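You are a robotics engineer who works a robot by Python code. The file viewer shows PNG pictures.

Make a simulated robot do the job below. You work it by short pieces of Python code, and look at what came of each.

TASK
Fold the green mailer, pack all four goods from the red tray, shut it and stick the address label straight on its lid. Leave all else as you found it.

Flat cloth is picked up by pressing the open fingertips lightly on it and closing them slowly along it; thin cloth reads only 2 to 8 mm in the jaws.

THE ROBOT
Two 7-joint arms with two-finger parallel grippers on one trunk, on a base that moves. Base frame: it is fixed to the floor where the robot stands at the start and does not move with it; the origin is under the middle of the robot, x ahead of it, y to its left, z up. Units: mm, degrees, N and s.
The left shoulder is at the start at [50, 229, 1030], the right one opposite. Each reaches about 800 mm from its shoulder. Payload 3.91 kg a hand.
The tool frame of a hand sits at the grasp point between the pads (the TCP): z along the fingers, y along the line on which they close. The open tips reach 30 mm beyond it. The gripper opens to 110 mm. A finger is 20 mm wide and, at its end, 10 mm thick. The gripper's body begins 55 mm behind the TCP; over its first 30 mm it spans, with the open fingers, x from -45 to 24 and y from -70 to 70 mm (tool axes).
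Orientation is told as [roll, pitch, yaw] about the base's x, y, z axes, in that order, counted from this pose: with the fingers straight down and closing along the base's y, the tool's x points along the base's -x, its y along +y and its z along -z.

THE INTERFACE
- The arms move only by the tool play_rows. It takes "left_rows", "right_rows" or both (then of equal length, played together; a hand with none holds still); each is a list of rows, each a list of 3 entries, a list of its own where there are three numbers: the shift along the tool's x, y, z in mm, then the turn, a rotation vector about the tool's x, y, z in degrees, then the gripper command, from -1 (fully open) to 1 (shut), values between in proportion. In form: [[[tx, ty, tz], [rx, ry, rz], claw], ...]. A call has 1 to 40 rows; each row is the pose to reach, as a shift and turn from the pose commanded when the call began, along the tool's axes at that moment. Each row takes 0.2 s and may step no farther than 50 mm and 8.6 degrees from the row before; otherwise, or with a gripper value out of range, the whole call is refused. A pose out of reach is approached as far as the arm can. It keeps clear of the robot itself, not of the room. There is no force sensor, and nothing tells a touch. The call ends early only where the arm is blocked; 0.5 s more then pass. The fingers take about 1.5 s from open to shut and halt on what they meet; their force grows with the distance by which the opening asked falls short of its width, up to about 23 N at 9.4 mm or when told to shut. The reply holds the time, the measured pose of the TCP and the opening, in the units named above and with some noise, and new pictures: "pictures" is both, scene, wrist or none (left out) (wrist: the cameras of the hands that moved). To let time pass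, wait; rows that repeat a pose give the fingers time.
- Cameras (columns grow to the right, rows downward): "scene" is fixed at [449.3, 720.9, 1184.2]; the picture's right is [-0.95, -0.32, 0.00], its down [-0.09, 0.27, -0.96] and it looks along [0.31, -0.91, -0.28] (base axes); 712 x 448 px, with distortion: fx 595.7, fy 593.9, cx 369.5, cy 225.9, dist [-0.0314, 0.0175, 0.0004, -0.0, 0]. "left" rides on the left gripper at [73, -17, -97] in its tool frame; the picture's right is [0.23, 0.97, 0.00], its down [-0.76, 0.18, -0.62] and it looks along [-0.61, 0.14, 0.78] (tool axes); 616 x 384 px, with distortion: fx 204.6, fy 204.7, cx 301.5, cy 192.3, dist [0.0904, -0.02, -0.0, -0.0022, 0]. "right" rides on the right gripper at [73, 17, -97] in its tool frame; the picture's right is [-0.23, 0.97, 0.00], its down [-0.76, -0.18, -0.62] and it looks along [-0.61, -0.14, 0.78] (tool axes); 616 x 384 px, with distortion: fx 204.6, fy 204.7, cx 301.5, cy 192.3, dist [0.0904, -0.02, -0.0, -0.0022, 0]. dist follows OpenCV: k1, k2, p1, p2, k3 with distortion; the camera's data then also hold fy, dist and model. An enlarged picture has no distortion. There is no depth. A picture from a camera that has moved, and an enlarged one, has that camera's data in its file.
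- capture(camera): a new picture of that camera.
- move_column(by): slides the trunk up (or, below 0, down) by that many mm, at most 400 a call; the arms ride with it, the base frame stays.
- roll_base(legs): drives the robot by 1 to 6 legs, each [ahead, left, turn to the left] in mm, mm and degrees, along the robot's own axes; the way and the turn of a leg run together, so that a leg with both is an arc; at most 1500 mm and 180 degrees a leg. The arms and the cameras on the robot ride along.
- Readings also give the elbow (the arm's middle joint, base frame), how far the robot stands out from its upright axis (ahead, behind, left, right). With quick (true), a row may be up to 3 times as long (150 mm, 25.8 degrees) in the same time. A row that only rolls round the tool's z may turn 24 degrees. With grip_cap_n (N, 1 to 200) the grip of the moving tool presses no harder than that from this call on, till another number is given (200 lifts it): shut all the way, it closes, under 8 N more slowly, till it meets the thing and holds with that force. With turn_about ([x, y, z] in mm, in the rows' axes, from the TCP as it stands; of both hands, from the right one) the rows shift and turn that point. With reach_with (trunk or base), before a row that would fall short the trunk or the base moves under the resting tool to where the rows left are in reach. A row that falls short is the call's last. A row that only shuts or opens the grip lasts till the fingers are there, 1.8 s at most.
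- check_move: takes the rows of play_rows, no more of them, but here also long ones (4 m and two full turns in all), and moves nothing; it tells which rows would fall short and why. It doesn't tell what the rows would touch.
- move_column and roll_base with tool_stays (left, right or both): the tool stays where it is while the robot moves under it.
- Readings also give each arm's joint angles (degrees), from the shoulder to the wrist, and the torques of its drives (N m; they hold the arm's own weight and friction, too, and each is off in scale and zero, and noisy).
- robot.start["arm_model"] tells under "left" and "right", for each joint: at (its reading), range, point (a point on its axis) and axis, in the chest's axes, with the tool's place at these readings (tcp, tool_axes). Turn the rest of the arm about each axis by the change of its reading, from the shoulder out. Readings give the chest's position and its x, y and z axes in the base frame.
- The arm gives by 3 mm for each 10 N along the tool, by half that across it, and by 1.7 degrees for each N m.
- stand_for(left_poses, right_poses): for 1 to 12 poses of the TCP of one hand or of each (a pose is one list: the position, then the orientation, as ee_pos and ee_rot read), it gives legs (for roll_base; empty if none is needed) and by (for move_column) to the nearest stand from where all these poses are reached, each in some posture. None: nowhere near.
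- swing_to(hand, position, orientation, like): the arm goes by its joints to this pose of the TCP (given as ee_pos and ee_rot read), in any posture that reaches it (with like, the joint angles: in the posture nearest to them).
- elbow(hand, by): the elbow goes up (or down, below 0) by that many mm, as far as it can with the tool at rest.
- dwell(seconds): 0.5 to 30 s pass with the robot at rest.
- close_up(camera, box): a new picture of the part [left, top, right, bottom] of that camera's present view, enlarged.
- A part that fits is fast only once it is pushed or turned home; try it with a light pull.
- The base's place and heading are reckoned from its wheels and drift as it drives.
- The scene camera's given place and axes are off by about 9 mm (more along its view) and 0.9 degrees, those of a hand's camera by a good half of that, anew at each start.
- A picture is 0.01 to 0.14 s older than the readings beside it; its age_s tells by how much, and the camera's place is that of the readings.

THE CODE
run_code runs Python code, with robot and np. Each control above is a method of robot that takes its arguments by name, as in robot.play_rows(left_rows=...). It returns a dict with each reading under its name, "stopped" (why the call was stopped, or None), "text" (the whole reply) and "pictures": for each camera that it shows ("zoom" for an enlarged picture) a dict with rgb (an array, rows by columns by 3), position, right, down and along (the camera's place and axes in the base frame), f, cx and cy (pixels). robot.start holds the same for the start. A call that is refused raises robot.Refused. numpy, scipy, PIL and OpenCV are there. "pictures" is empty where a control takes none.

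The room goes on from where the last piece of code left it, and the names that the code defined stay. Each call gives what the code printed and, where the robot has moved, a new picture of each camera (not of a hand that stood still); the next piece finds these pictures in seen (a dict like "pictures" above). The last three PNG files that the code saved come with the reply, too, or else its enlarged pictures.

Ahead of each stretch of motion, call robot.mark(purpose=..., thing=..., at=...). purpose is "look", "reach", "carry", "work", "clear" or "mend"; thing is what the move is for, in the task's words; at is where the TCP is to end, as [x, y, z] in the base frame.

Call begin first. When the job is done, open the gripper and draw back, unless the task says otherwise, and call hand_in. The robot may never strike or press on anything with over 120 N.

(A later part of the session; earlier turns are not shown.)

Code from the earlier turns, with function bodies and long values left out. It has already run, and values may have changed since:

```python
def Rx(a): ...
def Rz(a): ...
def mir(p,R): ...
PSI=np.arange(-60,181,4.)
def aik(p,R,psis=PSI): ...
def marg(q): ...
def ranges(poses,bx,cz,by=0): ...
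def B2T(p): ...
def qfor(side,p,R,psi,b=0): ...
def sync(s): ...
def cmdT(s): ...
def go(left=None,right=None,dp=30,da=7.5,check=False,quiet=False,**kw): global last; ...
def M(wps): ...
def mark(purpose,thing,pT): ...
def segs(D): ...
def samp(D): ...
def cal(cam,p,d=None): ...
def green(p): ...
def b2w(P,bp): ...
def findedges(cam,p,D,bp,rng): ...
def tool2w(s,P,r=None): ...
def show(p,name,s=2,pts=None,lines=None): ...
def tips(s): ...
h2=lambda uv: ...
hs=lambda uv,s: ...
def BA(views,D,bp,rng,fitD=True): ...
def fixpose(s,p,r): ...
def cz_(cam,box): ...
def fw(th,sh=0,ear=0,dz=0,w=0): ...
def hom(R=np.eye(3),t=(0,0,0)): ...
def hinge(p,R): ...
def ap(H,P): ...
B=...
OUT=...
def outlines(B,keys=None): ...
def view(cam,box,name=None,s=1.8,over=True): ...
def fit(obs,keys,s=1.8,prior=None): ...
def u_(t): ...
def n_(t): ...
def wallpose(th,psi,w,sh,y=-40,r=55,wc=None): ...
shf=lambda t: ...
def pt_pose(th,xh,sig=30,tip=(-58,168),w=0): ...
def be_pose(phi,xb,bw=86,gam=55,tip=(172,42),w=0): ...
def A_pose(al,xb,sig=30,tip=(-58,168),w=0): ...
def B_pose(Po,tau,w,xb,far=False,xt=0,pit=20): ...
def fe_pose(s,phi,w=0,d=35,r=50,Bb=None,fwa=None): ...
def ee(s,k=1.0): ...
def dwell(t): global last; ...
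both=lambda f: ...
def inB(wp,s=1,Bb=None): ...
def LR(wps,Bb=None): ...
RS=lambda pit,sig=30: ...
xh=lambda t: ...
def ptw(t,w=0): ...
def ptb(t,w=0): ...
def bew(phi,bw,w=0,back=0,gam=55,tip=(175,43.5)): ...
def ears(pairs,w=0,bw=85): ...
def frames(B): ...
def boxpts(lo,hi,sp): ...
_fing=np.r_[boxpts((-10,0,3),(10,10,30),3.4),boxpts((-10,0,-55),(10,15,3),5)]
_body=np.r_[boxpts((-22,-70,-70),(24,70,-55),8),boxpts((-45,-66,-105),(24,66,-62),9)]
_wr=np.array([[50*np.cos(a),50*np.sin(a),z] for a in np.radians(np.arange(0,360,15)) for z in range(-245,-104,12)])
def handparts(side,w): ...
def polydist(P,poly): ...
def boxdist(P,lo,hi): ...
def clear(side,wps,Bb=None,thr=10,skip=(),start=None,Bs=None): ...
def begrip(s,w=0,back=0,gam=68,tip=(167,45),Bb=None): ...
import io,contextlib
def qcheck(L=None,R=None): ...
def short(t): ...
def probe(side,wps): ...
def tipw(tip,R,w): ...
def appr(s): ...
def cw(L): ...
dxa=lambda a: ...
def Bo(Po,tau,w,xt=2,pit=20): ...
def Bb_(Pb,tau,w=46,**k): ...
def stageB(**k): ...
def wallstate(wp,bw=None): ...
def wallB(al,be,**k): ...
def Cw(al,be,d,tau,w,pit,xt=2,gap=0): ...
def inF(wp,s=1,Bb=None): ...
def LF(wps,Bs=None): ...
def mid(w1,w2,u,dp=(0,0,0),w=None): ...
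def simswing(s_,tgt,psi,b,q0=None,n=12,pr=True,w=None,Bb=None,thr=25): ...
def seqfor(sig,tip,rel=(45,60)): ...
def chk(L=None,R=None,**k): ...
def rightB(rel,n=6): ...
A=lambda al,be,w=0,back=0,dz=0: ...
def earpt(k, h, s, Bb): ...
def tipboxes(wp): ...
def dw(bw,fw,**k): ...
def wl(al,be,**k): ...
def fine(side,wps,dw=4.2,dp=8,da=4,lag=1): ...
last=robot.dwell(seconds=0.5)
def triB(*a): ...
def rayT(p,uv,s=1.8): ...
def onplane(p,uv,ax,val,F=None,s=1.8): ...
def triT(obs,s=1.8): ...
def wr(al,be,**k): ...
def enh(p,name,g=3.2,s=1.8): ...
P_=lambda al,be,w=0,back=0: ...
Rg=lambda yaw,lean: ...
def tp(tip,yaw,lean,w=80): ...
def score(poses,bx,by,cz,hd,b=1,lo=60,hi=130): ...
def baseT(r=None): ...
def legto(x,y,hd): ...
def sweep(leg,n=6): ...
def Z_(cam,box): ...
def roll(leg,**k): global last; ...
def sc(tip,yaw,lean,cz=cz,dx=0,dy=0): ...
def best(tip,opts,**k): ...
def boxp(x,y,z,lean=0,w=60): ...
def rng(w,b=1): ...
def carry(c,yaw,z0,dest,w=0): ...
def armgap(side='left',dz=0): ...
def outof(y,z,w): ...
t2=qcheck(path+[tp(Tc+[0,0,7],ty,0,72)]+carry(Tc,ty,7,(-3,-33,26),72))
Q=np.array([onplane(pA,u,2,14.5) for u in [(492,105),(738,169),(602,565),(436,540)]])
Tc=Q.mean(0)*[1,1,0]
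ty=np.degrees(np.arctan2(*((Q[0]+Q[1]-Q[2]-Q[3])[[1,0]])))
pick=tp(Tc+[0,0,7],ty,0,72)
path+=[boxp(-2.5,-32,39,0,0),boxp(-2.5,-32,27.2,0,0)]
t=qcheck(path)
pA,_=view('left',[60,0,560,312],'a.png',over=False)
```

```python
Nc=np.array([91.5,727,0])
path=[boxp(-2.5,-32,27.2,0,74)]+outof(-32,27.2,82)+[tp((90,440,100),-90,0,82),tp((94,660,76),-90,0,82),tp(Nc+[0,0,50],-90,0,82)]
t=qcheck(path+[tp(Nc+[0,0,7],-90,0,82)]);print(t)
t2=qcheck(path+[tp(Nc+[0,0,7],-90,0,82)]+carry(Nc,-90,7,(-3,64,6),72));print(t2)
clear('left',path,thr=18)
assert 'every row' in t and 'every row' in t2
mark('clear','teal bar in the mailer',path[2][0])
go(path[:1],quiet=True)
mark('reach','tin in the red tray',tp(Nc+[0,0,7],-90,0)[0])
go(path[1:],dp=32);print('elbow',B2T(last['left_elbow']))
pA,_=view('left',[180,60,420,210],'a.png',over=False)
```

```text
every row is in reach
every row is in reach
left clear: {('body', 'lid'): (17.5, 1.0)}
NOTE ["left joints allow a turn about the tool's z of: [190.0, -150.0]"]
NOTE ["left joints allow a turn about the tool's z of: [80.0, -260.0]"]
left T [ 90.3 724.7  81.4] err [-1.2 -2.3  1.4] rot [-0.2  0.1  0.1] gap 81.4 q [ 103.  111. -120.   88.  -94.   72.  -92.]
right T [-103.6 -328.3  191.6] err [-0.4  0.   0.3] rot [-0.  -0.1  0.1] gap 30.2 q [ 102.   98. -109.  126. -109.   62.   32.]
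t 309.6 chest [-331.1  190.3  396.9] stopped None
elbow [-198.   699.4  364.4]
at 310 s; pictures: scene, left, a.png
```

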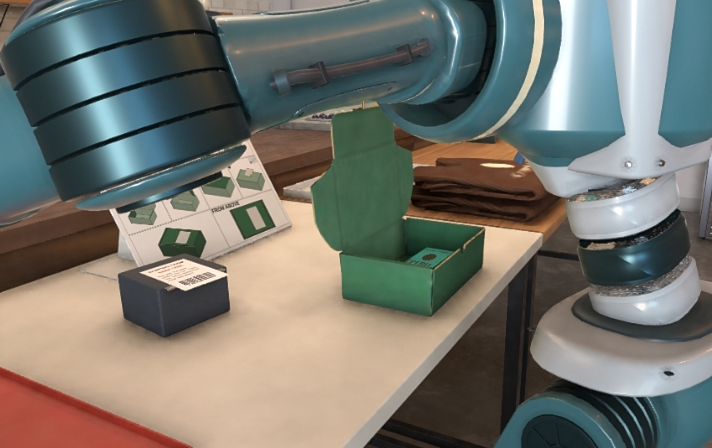

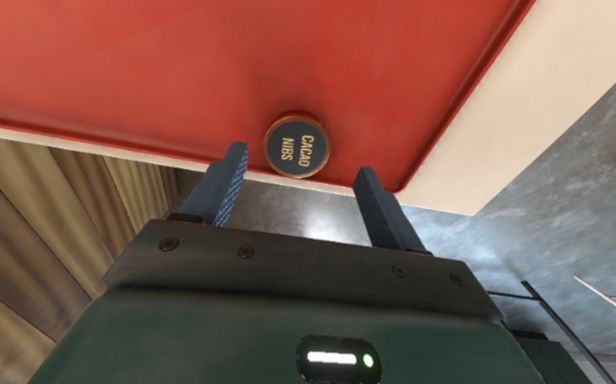

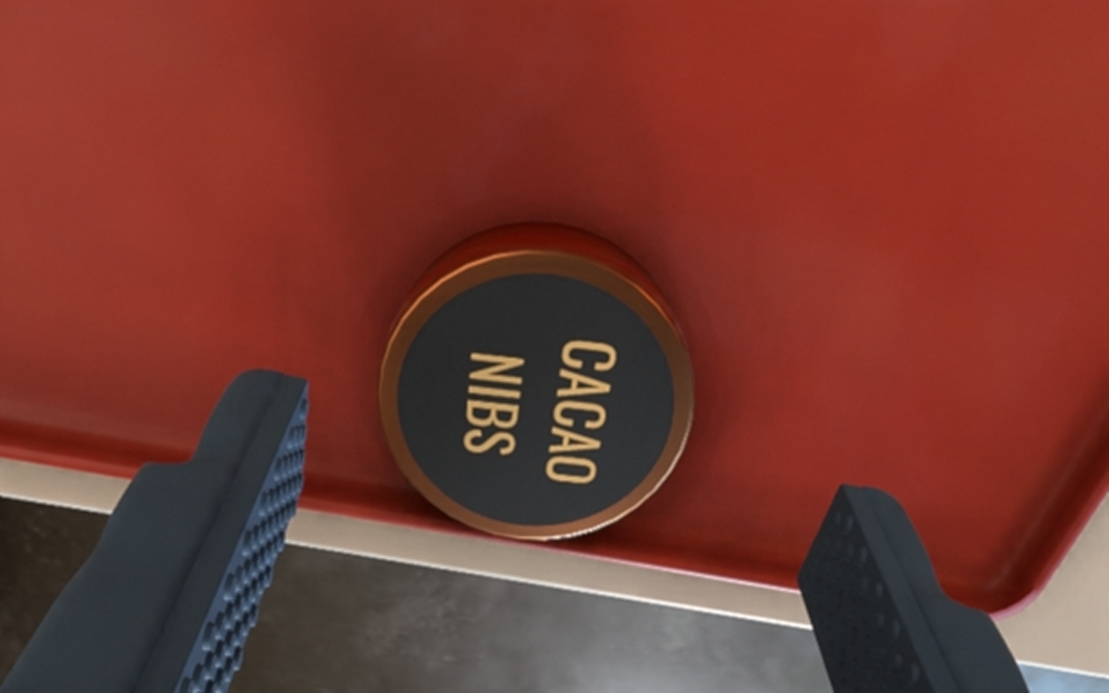

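```python
for h in (18,21,24):
    P=np.array([onplane(pA,u,2,h) for u in [(379,390),(420,296),(535,250),(650,299),(695,400),(650,496),(540,541),(420,492)]])
    A_=np.c_[2*P[:,:2],np.ones(len(P))];c=np.linalg.lstsq(A_,(P[:,:2]**2).sum(1),rcond=None)[0];r=np.sqrt(c[2]+c[0]**2+c[1]**2)
    print(h,c[:2],2*r,[np.linalg.norm(onplane(pA,u,2,4)[:2]-c[:2])*2 for u in [(535,222),(470,238),(600,237)]])
    if h==21: Nc=np.r_[c[:2],0]
assert np.linalg.norm(Nc-[91.5,727,0])<8
pick=tp(Nc+[0,0.5,7.5],-90,0,82)
go([tp(Nc+[0,0.5,26],-90,0,82),pick],dp=14)
go([(pick[0],pick[1],0)],grip_cap_n=12)
pA,_=view('left',[180,60,420,210],'a.png',over=False)
```

```text
18 [ 94.9 729.6] 58.68350546656735 [np.float64(59.6797110337559), np.float64(58.99704579879059), np.float64(59.18297800965754)]
21 [ 95.2 728.1] 57.612766246771834 [np.float64(56.58690593380747), np.float64(56.20493172899369), np.float64(56.32315404408268)]
24 [ 95.5 726.6] 56.542027026966736 [np.float64(53.49421333076415), np.float64(53.44604953562127), np.float64(53.48937651049853)]
NOTE ["left joints allow a turn about the tool's z of: [80.0, -260.0]"]
left T [ 94.3 726.7  36.8] err [-1.  -1.9 -0.7] rot [-0.1  0.2  0.2] gap 81.4 q [ 102.  106. -130.   83.  -90.   62.  -92.]
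right T [-103.6 -328.3  191.4] err [-0.4  0.   0.1] rot [-0.  -0.1  0.1] gap 30.2 q [ 102.   98. -109.  126. -109.   62.   32.]
t 310.7 chest [-331.   190.3  396.9] stopped None
NOTE ["left joints allow a turn about the tool's z of: [80.0, -260.0]"]
left T [ 94.2 726.7  37. ] err [-1.1 -1.9 -0.5] rot [-0.1  0.1  0.1] gap 56.1 q [ 102.  106. -130.   83.  -90.   62.  -92.]
right T [-103.6 -328.3  191.4] err [-0.4  0.   0.1] rot [-0.  -0.1  0.1] gap 30.2 q [ 102.   98. -109.  126. -109.   62.   32.]
t 312.3 chest [-331.1  190.3  396.9] stopped None
at 312 s; pictures: scene, left, a.png
```

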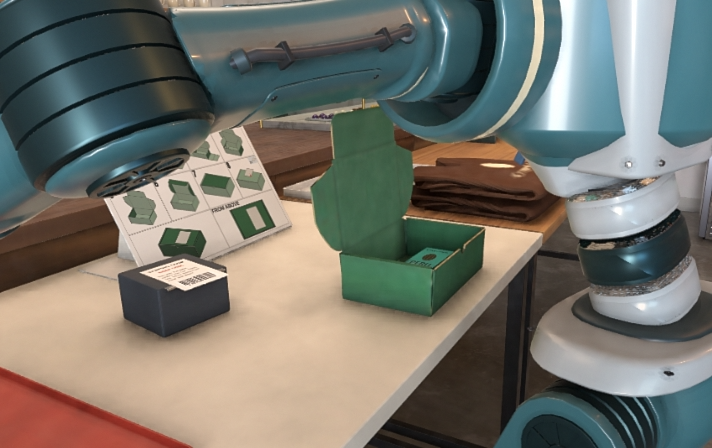

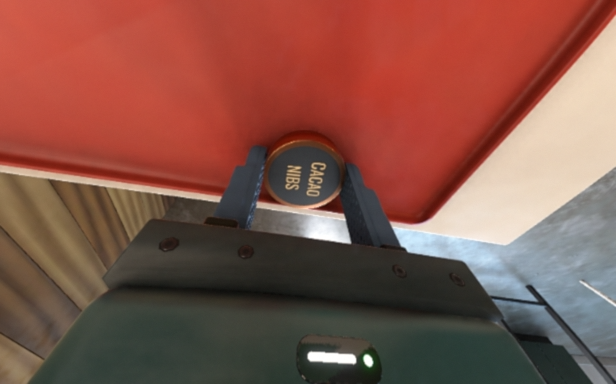

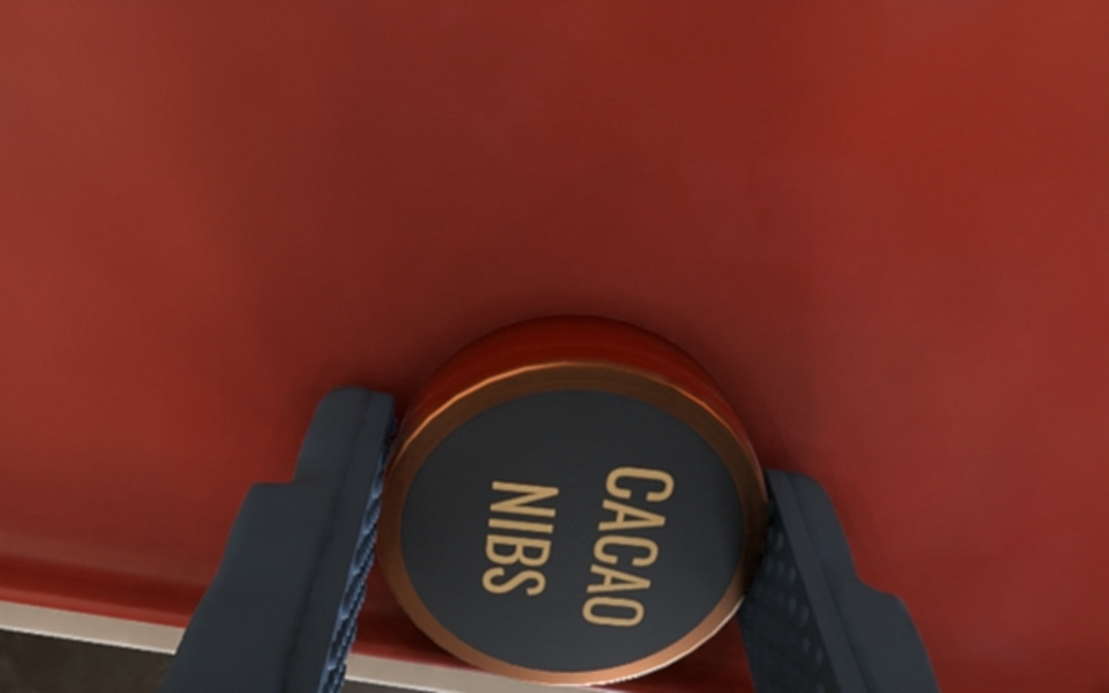

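```python
path=carry(Nc,-90,7.5,(-3,64,6.5))
path[1]=tp((94,650,80),-90,0,0);path[2]=tp((90,440,100),-90,0,0)
path=path[:6]+[boxp(-5,76,100,0,0),boxp(-3,65,78,0,0),boxp(-2.5,64.5,18,0,0)+(3,),boxp(-2.5,64.5,6.5,0,0)+(2,)]
t=qcheck(path);print(t);clear('left',[(w[0],w[1],56) for w in path],thr=18)
assert 'every row' in t
mark('carry','tin into the mailer',path[-1][0])
go(path,dp=32);armgap()
pA,_=view('left',[60,0,560,312],'a.png',over=False)
```

```text
every row is in reach
left clear: {('f+', 'table'): (6.5, 10.0), ('f-', 'table'): (6.5, 10.0), ('body', 'lid'): (15.8, 10.0), ('f+', 'floor'): (3.5, 10.0), ('f-', 'floor'): (3.5, 10.0), ('body', 'fw'): (17.9, 10.0)}
NOTE ["left joints allow a turn about the tool's z of: [200.0, -180.0]"]
left T [-11.7  65.5  36.6] err [-0.2 -2.5  0.1] rot [-0.   0.2  0.1] gap 56.1 q [  80.   10. -112.  102. -105.   69.   26.]
right T [-103.6 -328.4  191.3] err [-0.4 -0.1  0. ] rot [-0.  -0.1 -0. ] gap 30.2 q [ 104.   98. -111.  126. -110.   62.   32.]
t 318.8 chest [-331.8  190.3  400.8] stopped None
elbow [ 91.1 324.9 340.9] wrist [-11.   65.5 226.6] {'lid': 79, 'flap': 76, 'wL': 80, 'wR': 196}
at 319 s; pictures: scene, left, a.png
```

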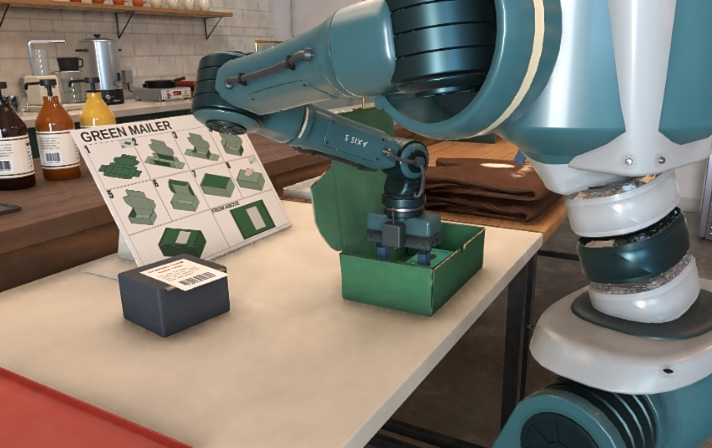

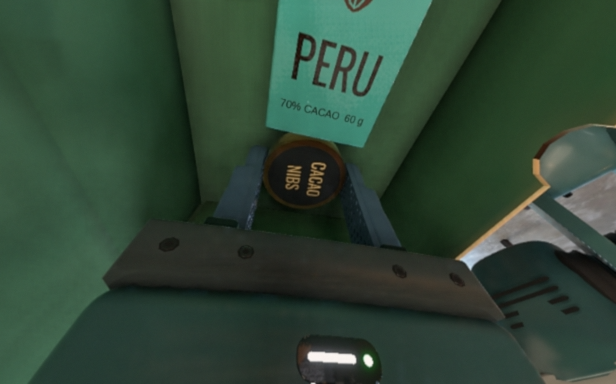

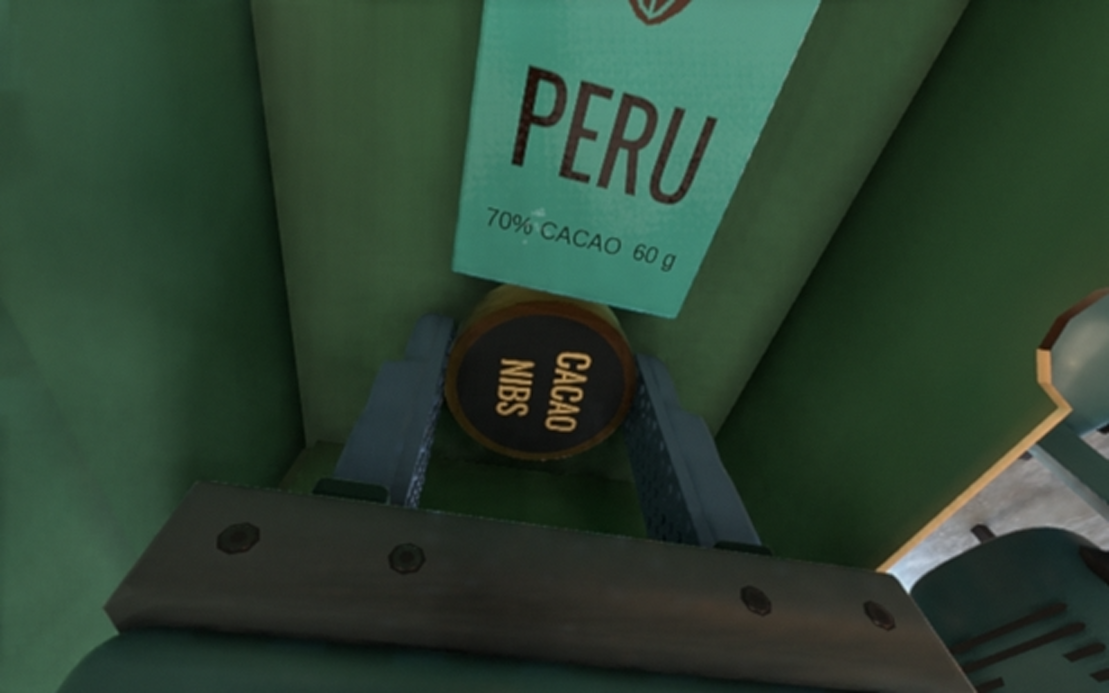

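```python
print(_fing.min(0),_fing.max(0),_body.min(0),_body.max(0),_wr.min(0),_wr.max(0))
pC,_=view('scene',[60,110,300,270],'c.png',over=False)
```

```text
[-10.   0. -55.] [10. 15. 30.] [ -45.  -70. -105.] [ 24.  70. -55.] [ -50.  -50. -245.] [  50.   50. -113.]
at 319 s; pictures: c.png
```

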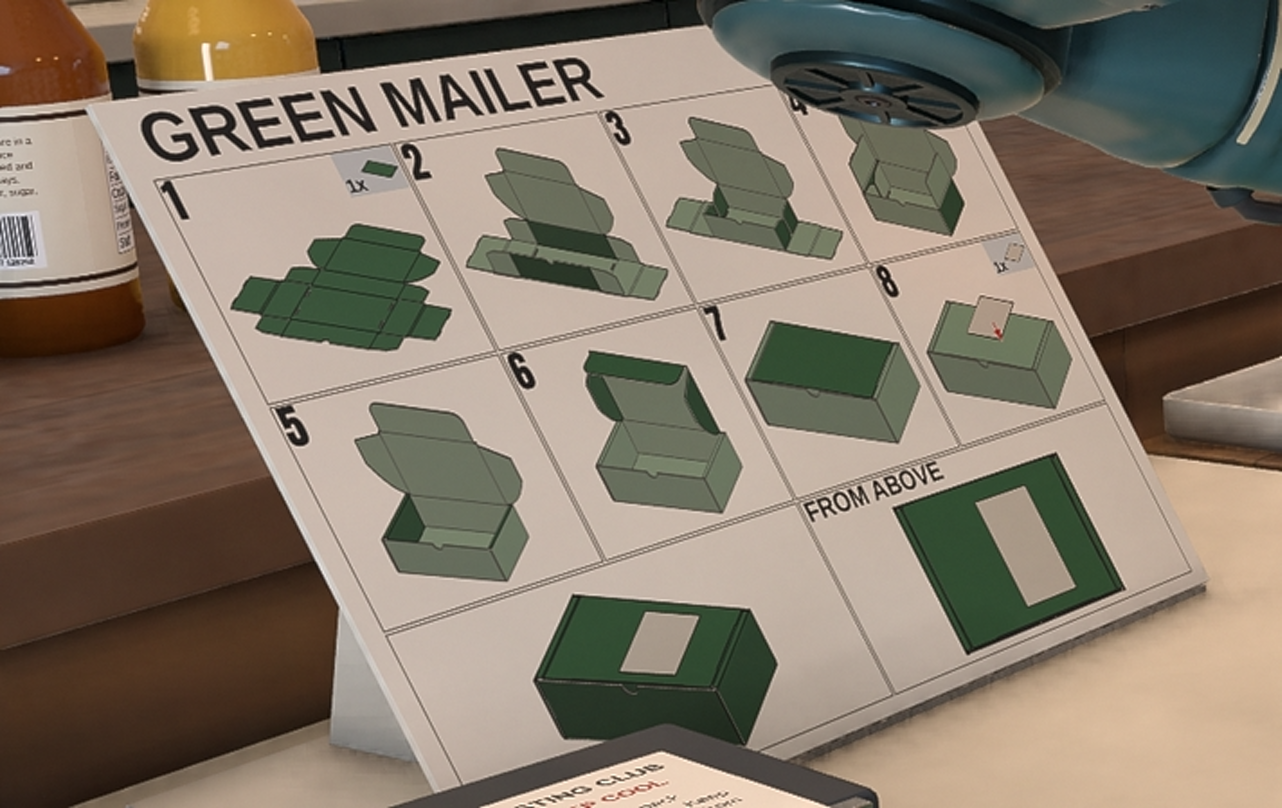

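```python
def BB(**k): b=dict(B);b.update(k);return b
def Bth(th,w=None,**k):
    b=BB(lid=180-th-B['bw'],**k)
    if w is not None: b['wL']=b['wR']=w
    return b
def wpose(Bb,s=1,s0=106,w0=50,al=22,op=0,back=0,dn=0):
    a=np.radians(al);z=np.array([-np.cos(a),-np.sin(a),0]);x=np.array([np.sin(a),-np.cos(a),0]);R=np.c_[x,np.cross(z,x),z]
    p=np.array([151.5+s0,109.5+w0,1.5+dn])-(30+back)*z
    if s<0: p,R=mir(p,R)
    F=frames(Bb)['wL' if s>0 else 'wR'];return (ap(F,p),F[:3,:3]@R,op)
th0=180-B['bw']-B['lid']
seq=[('hov',wpose(B,back=50)),('w0',wpose(B)),('w45',wpose(Bth(th0,45))),('w93',wpose(Bth(th0,93))),('t75',wpose(Bth(75,93))),('t60',wpose(Bth(60,93))),('t50',wpose(Bth(50,92))),('t43',wpose(Bth(43,91))),('out',wpose(Bth(43,91),back=45))]
lab=[('lab',tp((195,306,76),-9.5,78)),('labbox',tp((-50,-17,82),0,78))]
for n,w in seq+lab: print(n,w[0].round(0),w[1][:,2].round(2))
print(''.join('%-5d'%x for x in PSI[::5]).rjust(70))
for bx in (-540,-480,-420):
  for cz_n in (400,480):
    print(bx,cz_n);ranges([(n,w[0],w[1]) for n,w in seq+lab],bx,cz_n,3.5)
```

```text
.............++##################################+++......... |...........+++##################+++++++......................
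    out  |............+++#################################++++......... |..........+++#####################++++++.....................
    lab  |################################################++........... |###########################+###############+++++.............
 labbox  |............++++##################################++++....... |............++++#######################++++..........+.......
-540 480
    hov  |#+++++++++++++++++##############################+++.......... |#+++++........++++###############################++..........
     w0  |#################################################++.......... |###+++........++#################################+++.........
    w45  |.......++++++++++#######+++++++...............+++++.......... |.......+........+++##############################++..........
    w93  |..............++++++++#############################+++....... |............+++........+++#########################+++.......
    t75  |..............+++#################################++++....... |............++++..............+++++###############++++.......
    t60  |.............+++#################################++++........ |...........++++++++++++........................++++++........
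    t50  |............++##################################++++......... |..........+++###############+++++++++........................
    t43  |...........++###################################+++.......... |..........+++#########################++++++.................
    out  |...........+###################################++++.......... |.........+++###########################+++++.................
    lab  |#####################++.....+#####################++......... |################################++++++++++++++++++++.........
 labbox  |...........+++++################################++++......... |...........+++++#########################++++................
-480 400
    hov  |........................++++####################++........... |........................++++####################++...........
     w0  |......................+++++#####################+++.......... |......................+++++#####################+++..........
    w45  |......................+...............+...................... |......................++++######################+++..........
    w93  |.............................++++###################+++...... |.............................++++###################+++......
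    t75  |................++++++++++++++######################+++...... |.............+++++..........++++####################+++......
    t60  |..............+++#################################+++++...... |............+++#+++++++..................+++++++##+++++......
    t50  |.............++##################################++++........ |..........+++##############+++++++..................+........
    t43  |............++##################################++++......... |..........+++#######################++++++...................
    out  |...........+++++++++++++++++++++++++++++++++++++++++......... |.........+++++++++++++++++++++++++++++++++...................
    lab  |+++++##################+.+#####################++............ |+++++####################+..+##################++............
 labbox  |..........++++##########################++++++++++++++....... |..........++++##########################+++.........++.......
-480 480
    hov  |....................+++++#######################++........... |....................+++++#######################++...........
     w0  |..++............+++++++#########################+++.......... |..++............+++++++#########################+++..........
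    w45  |........+++..+++++++++++++................................... |................++++++##########################+++..........
    w93  |...............+++++++++++++#######################+++....... |.............++........+++++#######################+++.......
    t75  |..............+++#################################++++....... |............+++++...............+++++#############++++.......
    t60  |............+++##################################+++......... |...........+++##+++++++++++......................+++.........
    t50  |...........++###################################+++.......... |..........+++#####################++++++.....................
    t43  |..........++###################################+++........... |.........+++#############################++++................
    out  |..........+##################################+++++........... |........+++###############################++++...............
    lab  |+######################+..#######################++.......... |+#########################+.++############+++++++............
 labbox  |..........++++#################################++++.......... |..........++++############################+++................
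-420 400
    hov  |.........................++++##################++............ |.........................++++##################++............
     w0  |........................++++###################+++........... |........................++++###################+++...........
    w45  |............................+++++++++++++++++++++............ |........................++++###################+++...........
    w93  |...............................++++#################++++..... |...............................++++#################++++.....
    t75  |................+++++.......+++++++++++++++++++++++++++++.... |.............+++++++..........+++++++++++++++++++++++++++....
    t60  |.............+++++++++++++++++++++++++++++++++++++++++++..... |...........+++++++++++++++++...............+++++++++++++.....
    t50  |...........++++++++++++++++++++++++++++++++++++++++++........ |.........+++++++++++++++++++++++++++++..............+........
    t43  |..........+++++++++++++++++++++++++++++++++++++++++.......... |........++++++++++++++++++++++++++++++++++++.................
    out  |........+++++++++++++++++++++++++++++++...................... |......+++++++++++++++++++++++++++++++++......................
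    lab  |..+++++##############++.+#####################++............. |..+++++#################+...+#################++.............
 labbox  |........++++#######################+++++..................... |........++++#######################+++++.....................
-420 480
    hov  |.......................++++####################++............ |.......................++++####################++............
     w0  |.....................++++######################+++........... |.....................++++######################+++...........
    w45  |...................++++........+++++++++#######+++........... |...................+++++#######################+++...........
    w93  |..........................+++++####################+++....... |.............+............+++++####################+++.......
    t75  |..............+++#################################++++....... |............+++++++...............++++++##########++++.......
    t60  |...........+++##################################++++......... |.........+++#############++++++++.................++.........
    t50  |..........+###################################++++........... |........+++###########################++++...................
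    t43  |.........++#################################+++++............ |........+++################################+++...............
    out  |......+++##############################+++++................. |......+++##############################+++++.................
    lab  |++++++##################.#######################++........... |++++++###################+######################++...........
 labbox  |........++++##########################++++++++++++........... |........++++##########################+++++++................
at 319 s; pictures: none, as the robot has not moved
```

```python
def jmap(poses,bx,cz,by=3.5,psis=(0,20,40,60,80,100,120,140),b=0,j=(4,5)):
    for n,w in poses:
        q,E=aik(np.array(w[0])-np.array([bx,by,cz]),w[1],np.array(psis,float))
        if q is None: print(n,'far');continue
        m=marg(q)[b]
        print('%6s'%n,' '.join('%4d/%4d%s'%(q[b,i,j[0]],q[b,i,j[1]],'#' if m[i]>8 else '+' if m[i]>0 else '.') for i in range(len(psis))),' q4 %d'%q[b,0,3])
def mkseq(al,thw=None,**k):
    thw=thw or th0
    return [('w%d'%f,wpose(Bth(th0+(thw-th0)*min(1,f/45),f),al=al,**k)) for f in (0,15,30,45,60,75,93)]+[('t%d'%t,wpose(Bth(t,93),al=al,**k)) for t in (75,60,50,43)]
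for al in (22,35):
  for bx,c in ((-540,480),(-540,380)):
    print('al',al,bx,c);jmap(mkseq(al,85),bx,c)
```

```text
al 22 -540 480
    w0   22/-101#   42/ -98#   62/ -93#   81/ -88#  100/ -82#  120/ -77#  140/ -73#  161/ -70+  q4 32
   w15   22/-105#   41/-100#   59/ -92#   76/ -82#   93/ -72#  111/ -62#  132/ -53#  156/ -47+  q4 61
   w30   19/-104#   36/ -98#   52/ -89#   67/ -78#   82/ -65#   97/ -53#  116/ -40#  142/ -31+  q4 78
   w45   13/-101#   29/ -96#   43/ -87+   56/ -76.   67/ -63.   78/ -50+   91/ -35+  109/ -21.  q4 90
   w60    5/ -99#   20/ -96+   34/ -89.   46/ -79#   57/ -67#   66/ -54#   75/ -40#   84/ -25+  q4 95
   w75   -3/ -98.   11/ -97.   25/ -92#   38/ -84#   49/ -73#   58/ -61#   66/ -48#   73/ -33+  q4 97
   w93  -14/ -97+    0/ -99#   16/ -97#   30/ -91#   43/ -82#   53/ -71#   63/ -58#   72/ -44#  q4 95
   t75  -17/ -86+   -6/ -89#    5/ -90#   17/ -86#   27/ -80#   36/ -71#   42/ -61#   47/ -50#  q4 105
   t60  -22/ -63#  -18/ -69#  -12/ -74#   -6/ -76#    1/ -77#    8/ -76#   14/ -72#   20/ -67+  q4 110
   t50  -30/ -45#  -31/ -53#  -28/ -62#  -24/ -69#  -17/ -75#   -9/ -79#   -1/ -81#    7/ -80+  q4 109
   t43  -40/ -33#  -43/ -44#  -42/ -55#  -37/ -65#  -30/ -74#  -21/ -81#  -11/ -86#    0/ -87+  q4 105
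al 22 -540 380
    w0   24/-113+   45/-109+   65/-103#   84/ -97#  103/ -90#  122/ -84#  142/ -79#  162/ -76+  q4 38
   w15   24/-116.   45/-110+   64/-101#   81/ -91#   98/ -80#  115/ -70#  135/ -61#  157/ -55+  q4 64
   w30   20/-116.   40/-110+   58/-100#   73/ -87#   88/ -74#  104/ -61#  122/ -49#  147/ -40+  q4 81
   w45   13/-115.   33/-109+   49/ -99+   63/ -87.   75/ -73.   88/ -58.  103/ -43.  124/ -30.  q4 94
   w60    5/-114+   24/-110.   40/-102+   54/ -90#   66/ -77#   77/ -62#   89/ -47#  104/ -32+  q4 98
   w75   -5/-113+   13/-112+   31/-106#   46/ -96#   59/ -83#   70/ -69#   80/ -54#   92/ -39#  q4 100
   w93  -17/-112.    1/-114+   20/-111+   38/-103#   52/ -92#   64/ -79#   75/ -65#   86/ -49#  q4 99
   t75  -19/-103.   -4/-106#   11/-105#   26/-100#   38/ -91#   48/ -79#   56/ -66#   62/ -51#  q4 110
   t60  -23/ -81+  -15/ -87#   -5/ -90#    4/ -91#   13/ -88#   21/ -83#   28/ -75#   32/ -66#  q4 120
   t50  -26/ -63+  -23/ -71#  -19/ -78#  -12/ -82#   -5/ -85#    2/ -86#   10/ -84#   17/ -79+  q4 122
   t43  -31/ -50#  -32/ -59#  -30/ -68#  -25/ -77#  -18/ -83#  -10/ -88#   -1/ -89#    8/ -88+  q4 120
al 35 -540 480
    w0   37/ -98#   57/ -95#   76/ -90#   96/ -85#  115/ -81#  135/ -77#  156/ -74+  176/ -73.  q4 27
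   w15   37/-101#   55/ -93#   72/ -83#   89/ -73#  106/ -62#  126/ -53#  150/ -46#  177/ -43.  q4 62
   w30   32/ -96#   48/ -88#   62/ -77#   75/ -64#   89/ -51#  105/ -38#  130/ -26#  174/ -19.  q4 82
   w45   24/ -90#   36/ -82#   47/ -72+   56/ -60.   64/ -47.   70/ -33+   74/ -19#   59/  -4.  q4 96
   w60   12/ -87#   23/ -82+   32/ -74.   40/ -65#   45/ -54#   48/ -42#   45/ -30#   32/ -20.  q4 103
   w75   -1/ -84.    8/ -83+   18/ -79#   26/ -73#   33/ -65#   37/ -55#   39/ -45#   36/ -35+  q4 105
   w93  -18/ -84+   -7/ -87#    3/ -88#   15/ -85#   25/ -79#   34/ -72#   40/ -62#   45/ -51#  q4 103
   t75  -21/ -69+  -15/ -75#   -8/ -78#    0/ -79#    8/ -78#   15/ -75#   22/ -69#   26/ -62+  q4 109
   t60  -32/ -44#  -33/ -53#  -30/ -62#  -26/ -70#  -19/ -76#  -11/ -80#   -2/ -82#    6/ -82+  q4 109
   t50  -51/ -27#  -53/ -40#  -50/ -53#  -45/ -65#  -37/ -75#  -27/ -84#  -16/ -90#   -3/ -93+  q4 104
   t43  -81/ -20#  -74/ -35#  -67/ -49#  -58/ -63#  -49/ -75#  -38/ -86#  -24/ -94#  -10/ -99+  q4 97
al 35 -540 380
    w0   40/-110+   60/-105#   79/ -99#   98/ -92#  117/ -86#  136/ -81#  156/ -77+  177/ -76.  q4 37
   w15   40/-111+   59/-102#   76/ -92#   92/ -81#  109/ -70#  128/ -60#  151/ -52#  176/ -49.  q4 67
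   w30   35/-108+   52/ -99#   66/ -87#   80/ -73#   94/ -59#  111/ -46#  134/ -34#  169/ -27.  q4 87
   w45   25/-105#   40/ -96#   53/ -85+   63/ -71.   73/ -56.   83/ -41+   95/ -25+  123/ -10.  q4 101
   w60   12/-103#   26/ -97.   39/ -88+   49/ -77#   57/ -64#   63/ -49#   67/ -34#   66/ -19.  q4 108
   w75   -2/-101.   11/-100+   25/ -95#   36/ -86#   45/ -75#   52/ -62#   56/ -49#   57/ -35+  q4 110
   w93  -20/-100.   -6/-103#    9/-103#   23/ -98#   36/ -90#   46/ -79#   54/ -66#   61/ -52#  q4 108
   t75  -23/ -87+  -12/ -92#   -1/ -95#    9/ -93#   20/ -89#   29/ -81#   36/ -72#   40/ -61#  q4 116
   t60  -27/ -62+  -25/ -70#  -21/ -77#  -14/ -82#   -6/ -86#    1/ -87#    9/ -85#   16/ -81#  q4 121
   t50  -36/ -43#  -38/ -54#  -37/ -65#  -32/ -75#  -25/ -83#  -17/ -90#   -6/ -93#    4/ -94+  q4 119
   t43  -48/ -30#  -52/ -44#  -50/ -57#  -45/ -70#  -38/ -82#  -29/ -91#  -17/ -98#   -3/-101+  q4 115
at 319 s; pictures: none, as the robot has not moved
```

```python
def wpose(Bb,s=1,s0=107,w0=50,al=22,op=0,back=0,dn=0):
    a=np.radians(al);z=np.array([-np.cos(a),-np.sin(a),0]);x=-np.array([np.sin(a),-np.cos(a),0]);R=np.c_[x,np.cross(z,x),z]
    p=np.array([151.5+s0,109.5+w0,1.5+dn])-(30+back)*z
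    if s<0: p,R=mir(p,R)
    F=frames(Bb)['wL' if s>0 else 'wR'];return (ap(F,p),F[:3,:3]@R,op)
Rt=lambda yaw,lean: Rg(yaw,lean)@Rz(180)   # camera trailing
def keyposes():
    k=[('hov',wpose(B,back=55))]+mkseq(22)+[('out',wpose(Bth(43,91),back=70))]
    k+=[('fl0',tipw((-68,38,225),Rt(0,22),0)),('fl1',tipw((-85,38,150),Rt(0,35),0)),('fl2',tipw((-75,38,92),Rt(0,45),0)),('brace',tipw((-50,126,78),Rx(-15)@Rt(0,45),0)),('press',tipw((-50,30,78),Rt(0,30),0))]
    return k+lab
K=keyposes();print([n for n,w in K])
for bx in (-560,-540,-520,-500,-480):
  for c in (400,440):
    print(bx,c,score([(n,w[0],w[1]) for n,w in K],bx,3.5,c,0,b=0,lo=60,hi=110).round().astype(int).tolist())
jmap(K,-520,400,psis=(40,60,80,100,120),j=(5,6))
```

```text
['hov', 'w0', 'w15', 'w30', 'w45', 'w60', 'w75', 'w93', 't75', 't60', 't50', 't43', 'out', 'fl0', 'fl1', 'fl2', 'brace', 'press', 'lab', 'labbox']
-560 400 [-50, -9, 22, 37, 42, 43, 41, 33, 37, 29, 27, 29, 15, 20, 24, 28, 28, 35, 21, 33]
-560 440 [-50, -50, 21, 36, 46, 44, 42, 37, 40, 32, 32, 35, 21, 24, 27, 32, 33, 39, 8, 33]
-540 400 [9, 13, 32, 41, 42, 42, 40, 32, 34, 25, 24, 26, 12, 18, 21, 25, 24, 33, 30, 31]
-540 440 [10, 12, 31, 44, 46, 43, 41, 36, 36, 28, 29, 32, 18, 22, 25, 29, 29, 37, 19, 33]
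-520 400 [22, 25, 40, 41, 42, 42, 39, 31, 30, 21, 20, 23, 10, 16, 18, 22, 20, 30, 37, 28]
-520 440 [23, 24, 39, 45, 46, 43, 41, 35, 32, 25, 25, 29, 16, 20, 22, 26, 25, 34, 28, 31]
-500 400 [31, 34, 39, 42, 42, 42, 38, 30, 25, 17, 17, 20, 7, 14, 15, 19, 17, 28, 44, 25]
-500 440 [32, 33, 42, 44, 45, 42, 40, 33, 27, 21, 22, 26, 13, 18, 19, 23, 22, 32, 35, 28]
-480 400 [33, 36, 39, 42, 42, 41, 38, 28, 21, 14, 14, 17, 5, 12, 12, 16, 13, 26, 50, 22]
-480 440 [34, 39, 43, 44, 45, 42, 40, 32, 23, 18, 19, 23, 11, 16, 16, 20, 19, 30, 41, 26]
   hov -108/ -67+ -100/ -65#  -92/ -66#  -85/ -70#  -79/ -75#  q4 46
    w0 -104/ -66#  -96/ -64#  -87/ -65#  -79/ -68#  -73/ -74#  q4 50
   w15 -103/ -45#  -92/ -42#  -81/ -42#  -71/ -46#  -62/ -53#  q4 65
   w30 -102/ -26#  -91/ -21#  -78/ -20#  -66/ -23#  -55/ -29#  q4 76
   w45 -103/  -8#  -91/  -1#  -78/   1#  -64/   0#  -51/  -3#  q4 85
   w60 -106/   8#  -94/  17#  -81/  22#  -67/  24#  -52/  22#  q4 90
   w75 -110/  23+  -99/  34#  -86/  41#  -72/  45#  -58/  46#  q4 92
   w93 -115/  40. -106/  52#  -94/  61#  -81/  67#  -66/  69#  q4 91
   t75 -105/  43# -100/  59#  -91/  74#  -80/  87#  -67/  99#  q4 114
   t60  -89/  46#  -90/  64#  -89/  82#  -84/  99#  -78/ 116#  q4 123
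   t50  -76/  52#  -82/  69#  -86/  87#  -88/ 105#  -87/ 122#  q4 123
   t43  -67/  59#  -76/  75#  -84/  91#  -90/ 108#  -93/ 125#  q4 121
   out  -74/  57#  -85/  72#  -95/  88# -102/ 105# -106/ 124#  q4 134
   fl0 -131/  47. -123/  65. -110/  78+  -95/  86#  -79/  90#  q4 111
   fl1 -114/  46+ -111/  65+ -105/  83#  -94/  97#  -81/ 109#  q4 121
   fl2  -94/  50#  -97/  67#  -96/  85#  -91/ 102#  -84/ 118#  q4 119
 brace  -72/  51#  -70/  70#  -66/  89#  -63/ 108#  -59/ 128#  q4 123
 press -101/  48#  -98/  64#  -92/  79#  -82/  92#  -70/ 104#  q4 107
   lab   -4/ 173.   -7/ -67#  -16/ -42#  -25/ -28#  -34/ -17#  q4 62
labbox  -67/-105#  -80/ -95#  -91/ -84#  -98/ -70# -103/ -55#  q4 100
at 319 s; pictures: none, as the robot has not moved
```

```python
mark('clear','tin in the mailer',boxp(-8,70,108)[0])
go([boxp(-2.5,64.5,6.5,0,76)],quiet=True)
last=robot.move_column(by=42)
for s_ in('left','right'): sync(s_)
w=boxp(-10,70,112,0,76);clear('left',[w],thr=15)
go([w],dp=24)
leg=legto(-520,3.5,0);print(leg);sweep(leg)
pA,_=view('left',[60,0,560,312],'a.png',over=False)
```

```text
NOTE ["left joints allow a turn about the tool's z of: [200.0, -180.0]"]
left clear: {}
NOTE ["left joints allow a turn about the tool's z of: [200.0, -160.0]"]
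left T [-21.1  73.4 141. ] err [-2.1 -0.1 -1. ] rot [-0.1  0.1  0.1] gap 76.1 q [  88.   13. -108.  110.  -99.   74.   28.]
right T [-104.6 -327.3  234.1] err [-0.1 -0.   0.3] rot [-0.  -0.1  0. ] gap 30.2 q [ 101.   98. -108.  126. -109.   62.   32.]
t 321.8 chest [-331.2  189.   438.2] stopped None
[-156.41832558641784, -217.64850935455542, 19.69630449902734]
left [[-49.0, 65.0, 142.0], [-78.0, 55.0, 142.0], [-107.0, 43.0, 142.0], [-135.0, 30.0, 142.0], [-162.0, 15.0, 142.0], [-188.0, -2.0, 142.0]]
left clear: {('body', 'lid'): (35.1, 0.12), ('body', 'flap'): (39.4, 0.12), ('body', 'wL'): (39.8, 0.12), ('f+', 'fw'): (37.2, 0.75), ('f-', 'fw'): (37.2, 3.62)}
right [[-111.0, -340.0, 234.0], [-117.0, -353.0, 234.0], [-123.0, -366.0, 234.0], [-127.0, -380.0, 234.0], [-131.0, -394.0, 234.0], [-134.0, -408.0, 234.0]]
right clear: {}
at 322 s; pictures: scene, right, left, a.png
```

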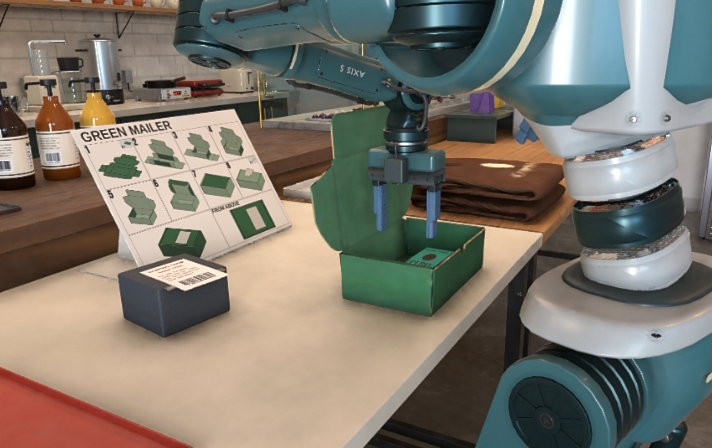

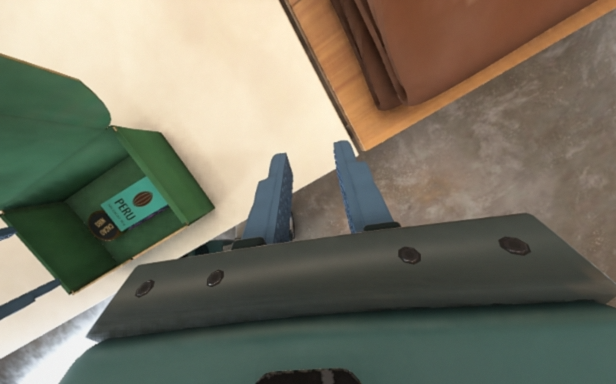

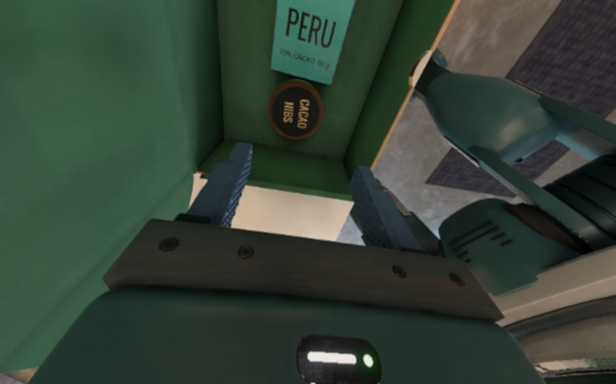

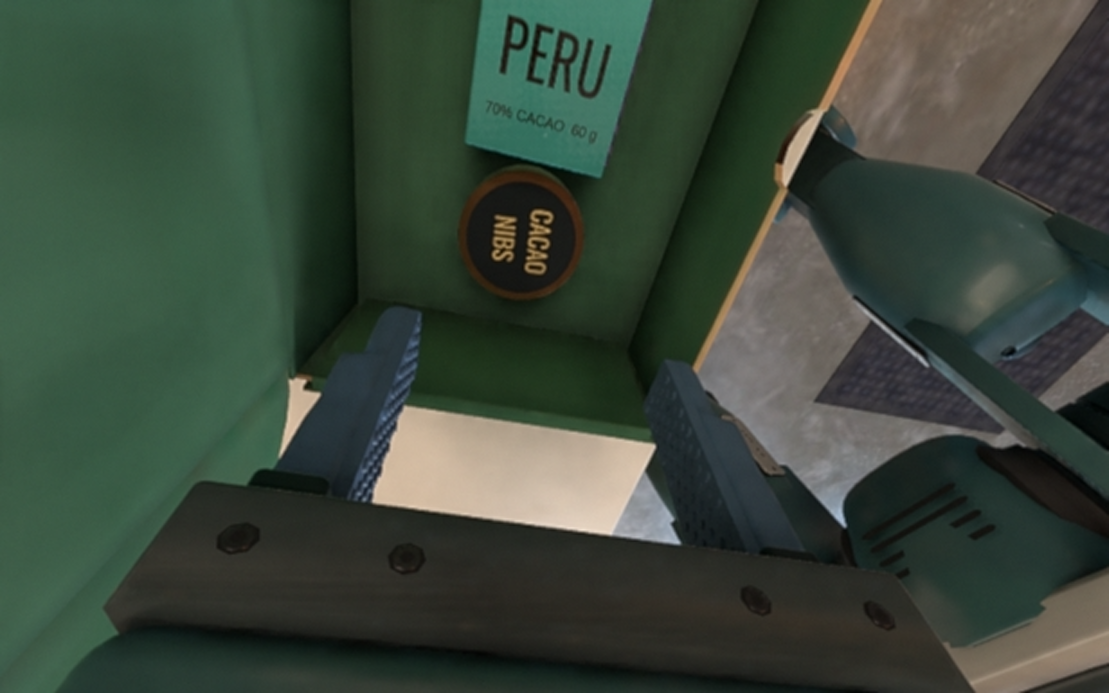

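```python
mark('reach','lid wings of the mailer',np.array([-188,-2,142.]))
roll(leg)
pR,_=view('right',[0,0,400,250],'r.png')
pL,_=view('left',[0,0,616,384],'l.png')
```

```text
['robot x, y, heading: [168.5, -116.1, -10.3]', 'stands out: [426.0, 295.0, 338.0, 601.0]']
left T [-193.7   -0.3  140.9] err [0. 0. 0.] rot [0. 0. 0.] gap 76.1 q [  88.   13. -108.  110.  -99.   74.   28.]
right T [-137.8 -406.1  234.6] err [0. 0. 0.] rot [0. 0. 0.] gap 30.2 q [ 101.   98. -108.  126. -109.   62.   32.]
t 324.5 chest [-525.7    6.3  437.1] stopped None
(array([-528.9,    8.4]), np.float64(-0.19630449902734348))
at 324 s; pictures: scene, right, left, r.png, l.png
```

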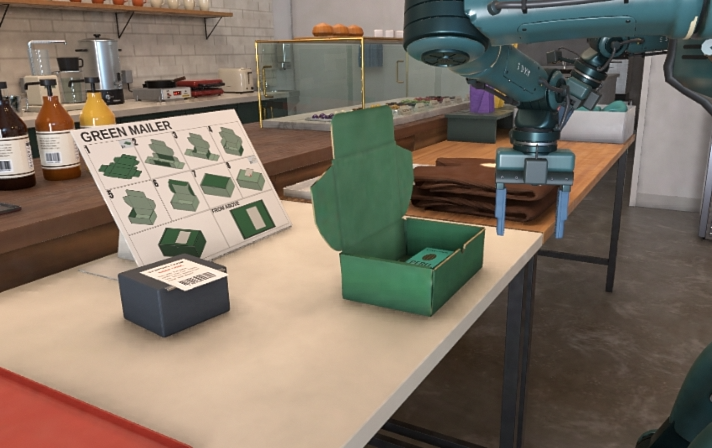

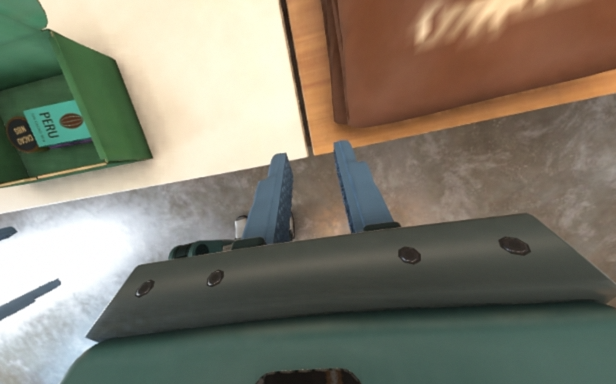

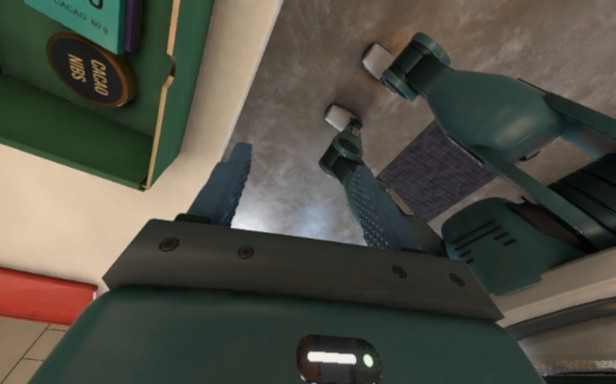

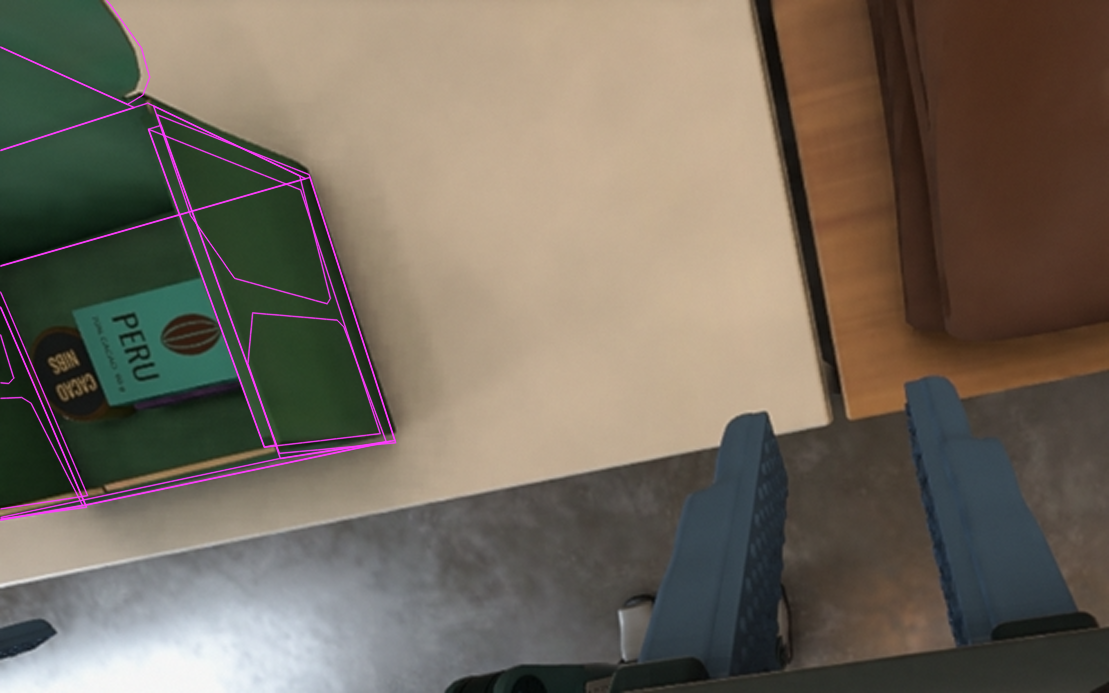

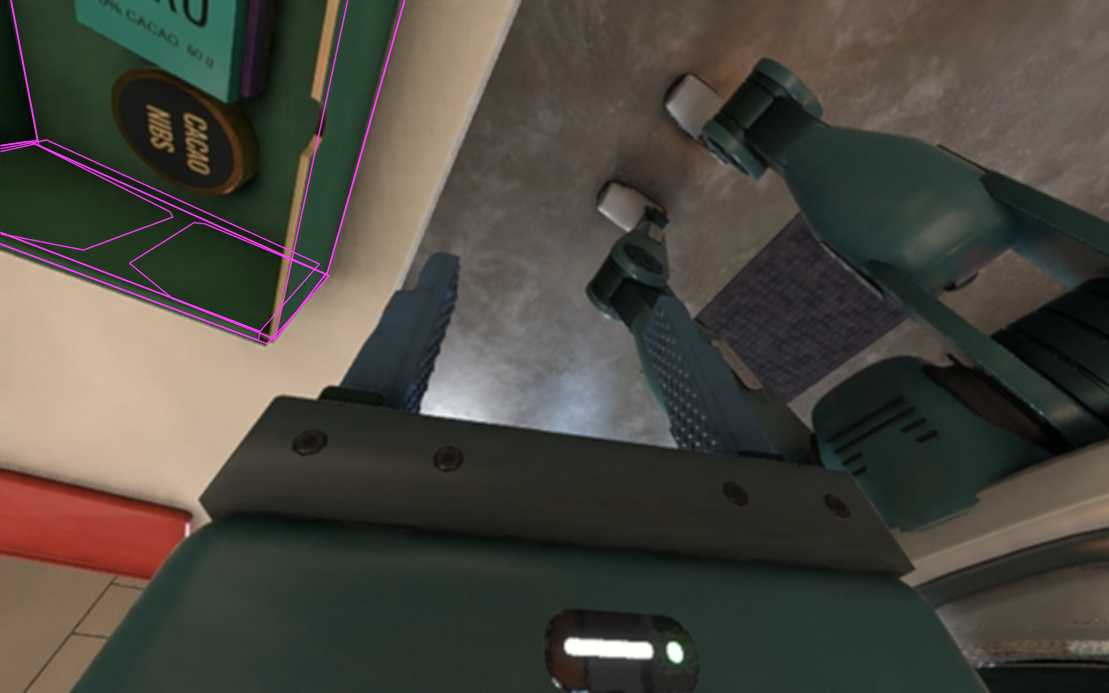

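```python
bp,bh=baseT();cz=B2T(last['chest position'])[2]
for s_,sg in (('left',1),('right',-1)):
    tgt=wpose(B,sg,back=75,op=30)
    print(s_,tgt[0],qfor(s_,tgt[0],tgt[1],90,0).round())
    simswing(s_,tgt,90,0,thr=40)
```

```text
left [ 90.8 202.3 279.9] [ 93.  25. -92.  43. 115. -88. -71.]
0.08 [-206.  -43.  157.] [-0.2 -0.2 -0.9]
0.17 [-189.  -91.  194.] [-0.3 -0.5 -0.8]
0.25 [-138. -128.  243.] [-0.2 -0.8 -0.6]
0.33 [ -60. -141.  293.] [-0.  -0.9 -0.4]
0.42 [  32. -120.  331.] [ 0.3 -0.9 -0.2]
0.50 [118. -67. 350.] [ 0.6 -0.8 -0.2]
0.58 [182.   8. 347.] [ 0.8 -0.5 -0.3]
0.67 [212.  87. 324.] [ 0.9 -0.2 -0.4]
0.75 [208. 151. 294.] [ 0.7 -0.1 -0.7]
0.83 [178. 191. 269.] [ 0.5 -0.  -0.9]
0.92 [135. 205. 261.] [ 0.2 -0.2 -1. ]
1.00 [ 91. 202. 280.] [-0.1 -0.4 -0.9]
left clear: {('body', 'flap'): (0.0, 5.97), ('f-', 'flap'): (0.0, 5.45), ('wrist', 'flap'): (35.3, 7.2), ('f-', 'wL'): (31.5, 11.0)}
right [  90.6 -195.4  279.9] [ 93.  25. -93.  43. 115. -88. -72.]
0.08 [ -96. -356.  252.] [ 0.5  0.3 -0.8]
0.17 [ -47. -318.  291.] [ 0.6  0.5 -0.6]
0.25 [   7. -300.  339.] [ 0.7  0.6 -0.4]
0.33 [  64. -304.  385.] [ 0.8  0.6 -0.2]
0.42 [ 117. -327.  417.] [ 0.9  0.4 -0.1]
0.50 [ 160. -358.  426.] [ 1.   0.2 -0.1]
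0.58 [ 188. -385.  410.] [ 1.  -0.1 -0.2]
0.67 [ 199. -394.  374.] [ 0.9 -0.2 -0.4]
0.75 [ 191. -378.  329.] [ 0.7 -0.2 -0.6]
0.83 [ 168. -333.  291.] [ 0.5 -0.1 -0.9]
0.92 [ 132. -268.  272.] [ 0.2  0.1 -1. ]
1.00 [  91. -195.  280.] [-0.1  0.4 -0.9]
right clear: {}
at 324 s; pictures: none, as the robot has not moved
```

```python
import itertools
tgtL=wpose(B,1,back=75,op=30)
res=[]
for x,y,z,yaw,lean in itertools.product((-120,-60,0),(200,260),(260,300),(-60,-30),(30,45)):
    R_=Rt(yaw,lean);tg=(np.array([x,y,z],float),R_,76)
    q=qfor('left',tg[0],R_,90,0)
    if marg(q)<10: continue
    with contextlib.redirect_stdout(io.StringIO()):
        W=simswing('left',tg,90,0,pr=False,thr=5,n=10)
    X=np.array([w[0] for w in W]);a=cmdT('left')[0];d=(tg[0]-a)/np.linalg.norm(tg[0]-a)
    dev=np.linalg.norm(np.cross(X-a,d),axis=1).max()
    Fi={k:np.linalg.inv(v) for k,v in frames(B).items()}
    m=min(polydist(ap(Fi[k],np.concatenate([np.concatenate(list(handparts('left',76).values()))[::7]@w[1].T+w[0] for w in W])),OUT[k]).min() for k in('flap','wL','lid'))
    res.append((round(m),round(dev),x,y,z,yaw,lean))
res.sort(reverse=True)
for r in res[:30]: print(r)
```

```text
(115, 187, -120, 260, 300, -30, 30)
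(108, 156, -120, 200, 300, -60, 45)
(106, 160, -60, 260, 300, -30, 45)
(102, 182, -120, 260, 260, -30, 30)
(102, 160, -120, 200, 260, -60, 45)
(99, 188, -120, 260, 300, -60, 30)
(93, 185, -60, 200, 300, -30, 45)
(90, 199, -120, 200, 300, -60, 30)
(86, 159, -60, 260, 260, -30, 45)
(85, 203, -60, 260, 300, -30, 30)
(83, 180, -60, 200, 260, -30, 45)
(80, 195, -120, 200, 260, -60, 30)
(78, 186, -120, 260, 260, -60, 30)
(71, 172, -60, 260, 300, -60, 45)
(69, 220, -60, 200, 300, -30, 30)
(68, 199, -60, 260, 260, -30, 30)
(67, 181, 0, 260, 300, -30, 45)
(64, 178, -60, 200, 300, -60, 45)
(60, 192, 0, 200, 300, -30, 45)
(55, 210, -60, 200, 300, -60, 30)
(52, 177, 0, 260, 260, -30, 45)
(52, 175, -60, 260, 260, -60, 45)
(51, 212, -60, 200, 260, -30, 30)
(50, 202, -60, 260, 300, -60, 30)
(49, 178, -60, 200, 260, -60, 45)
(46, 201, -60, 260, 260, -60, 30)
(43, 225, 0, 200, 300, -30, 30)
(43, 193, 0, 200, 300, -60, 45)
(38, 213, 0, 260, 300, -30, 30)
(35, 188, 0, 200, 260, -30, 45)
at 324 s; pictures: none, as the robot has not moved
```

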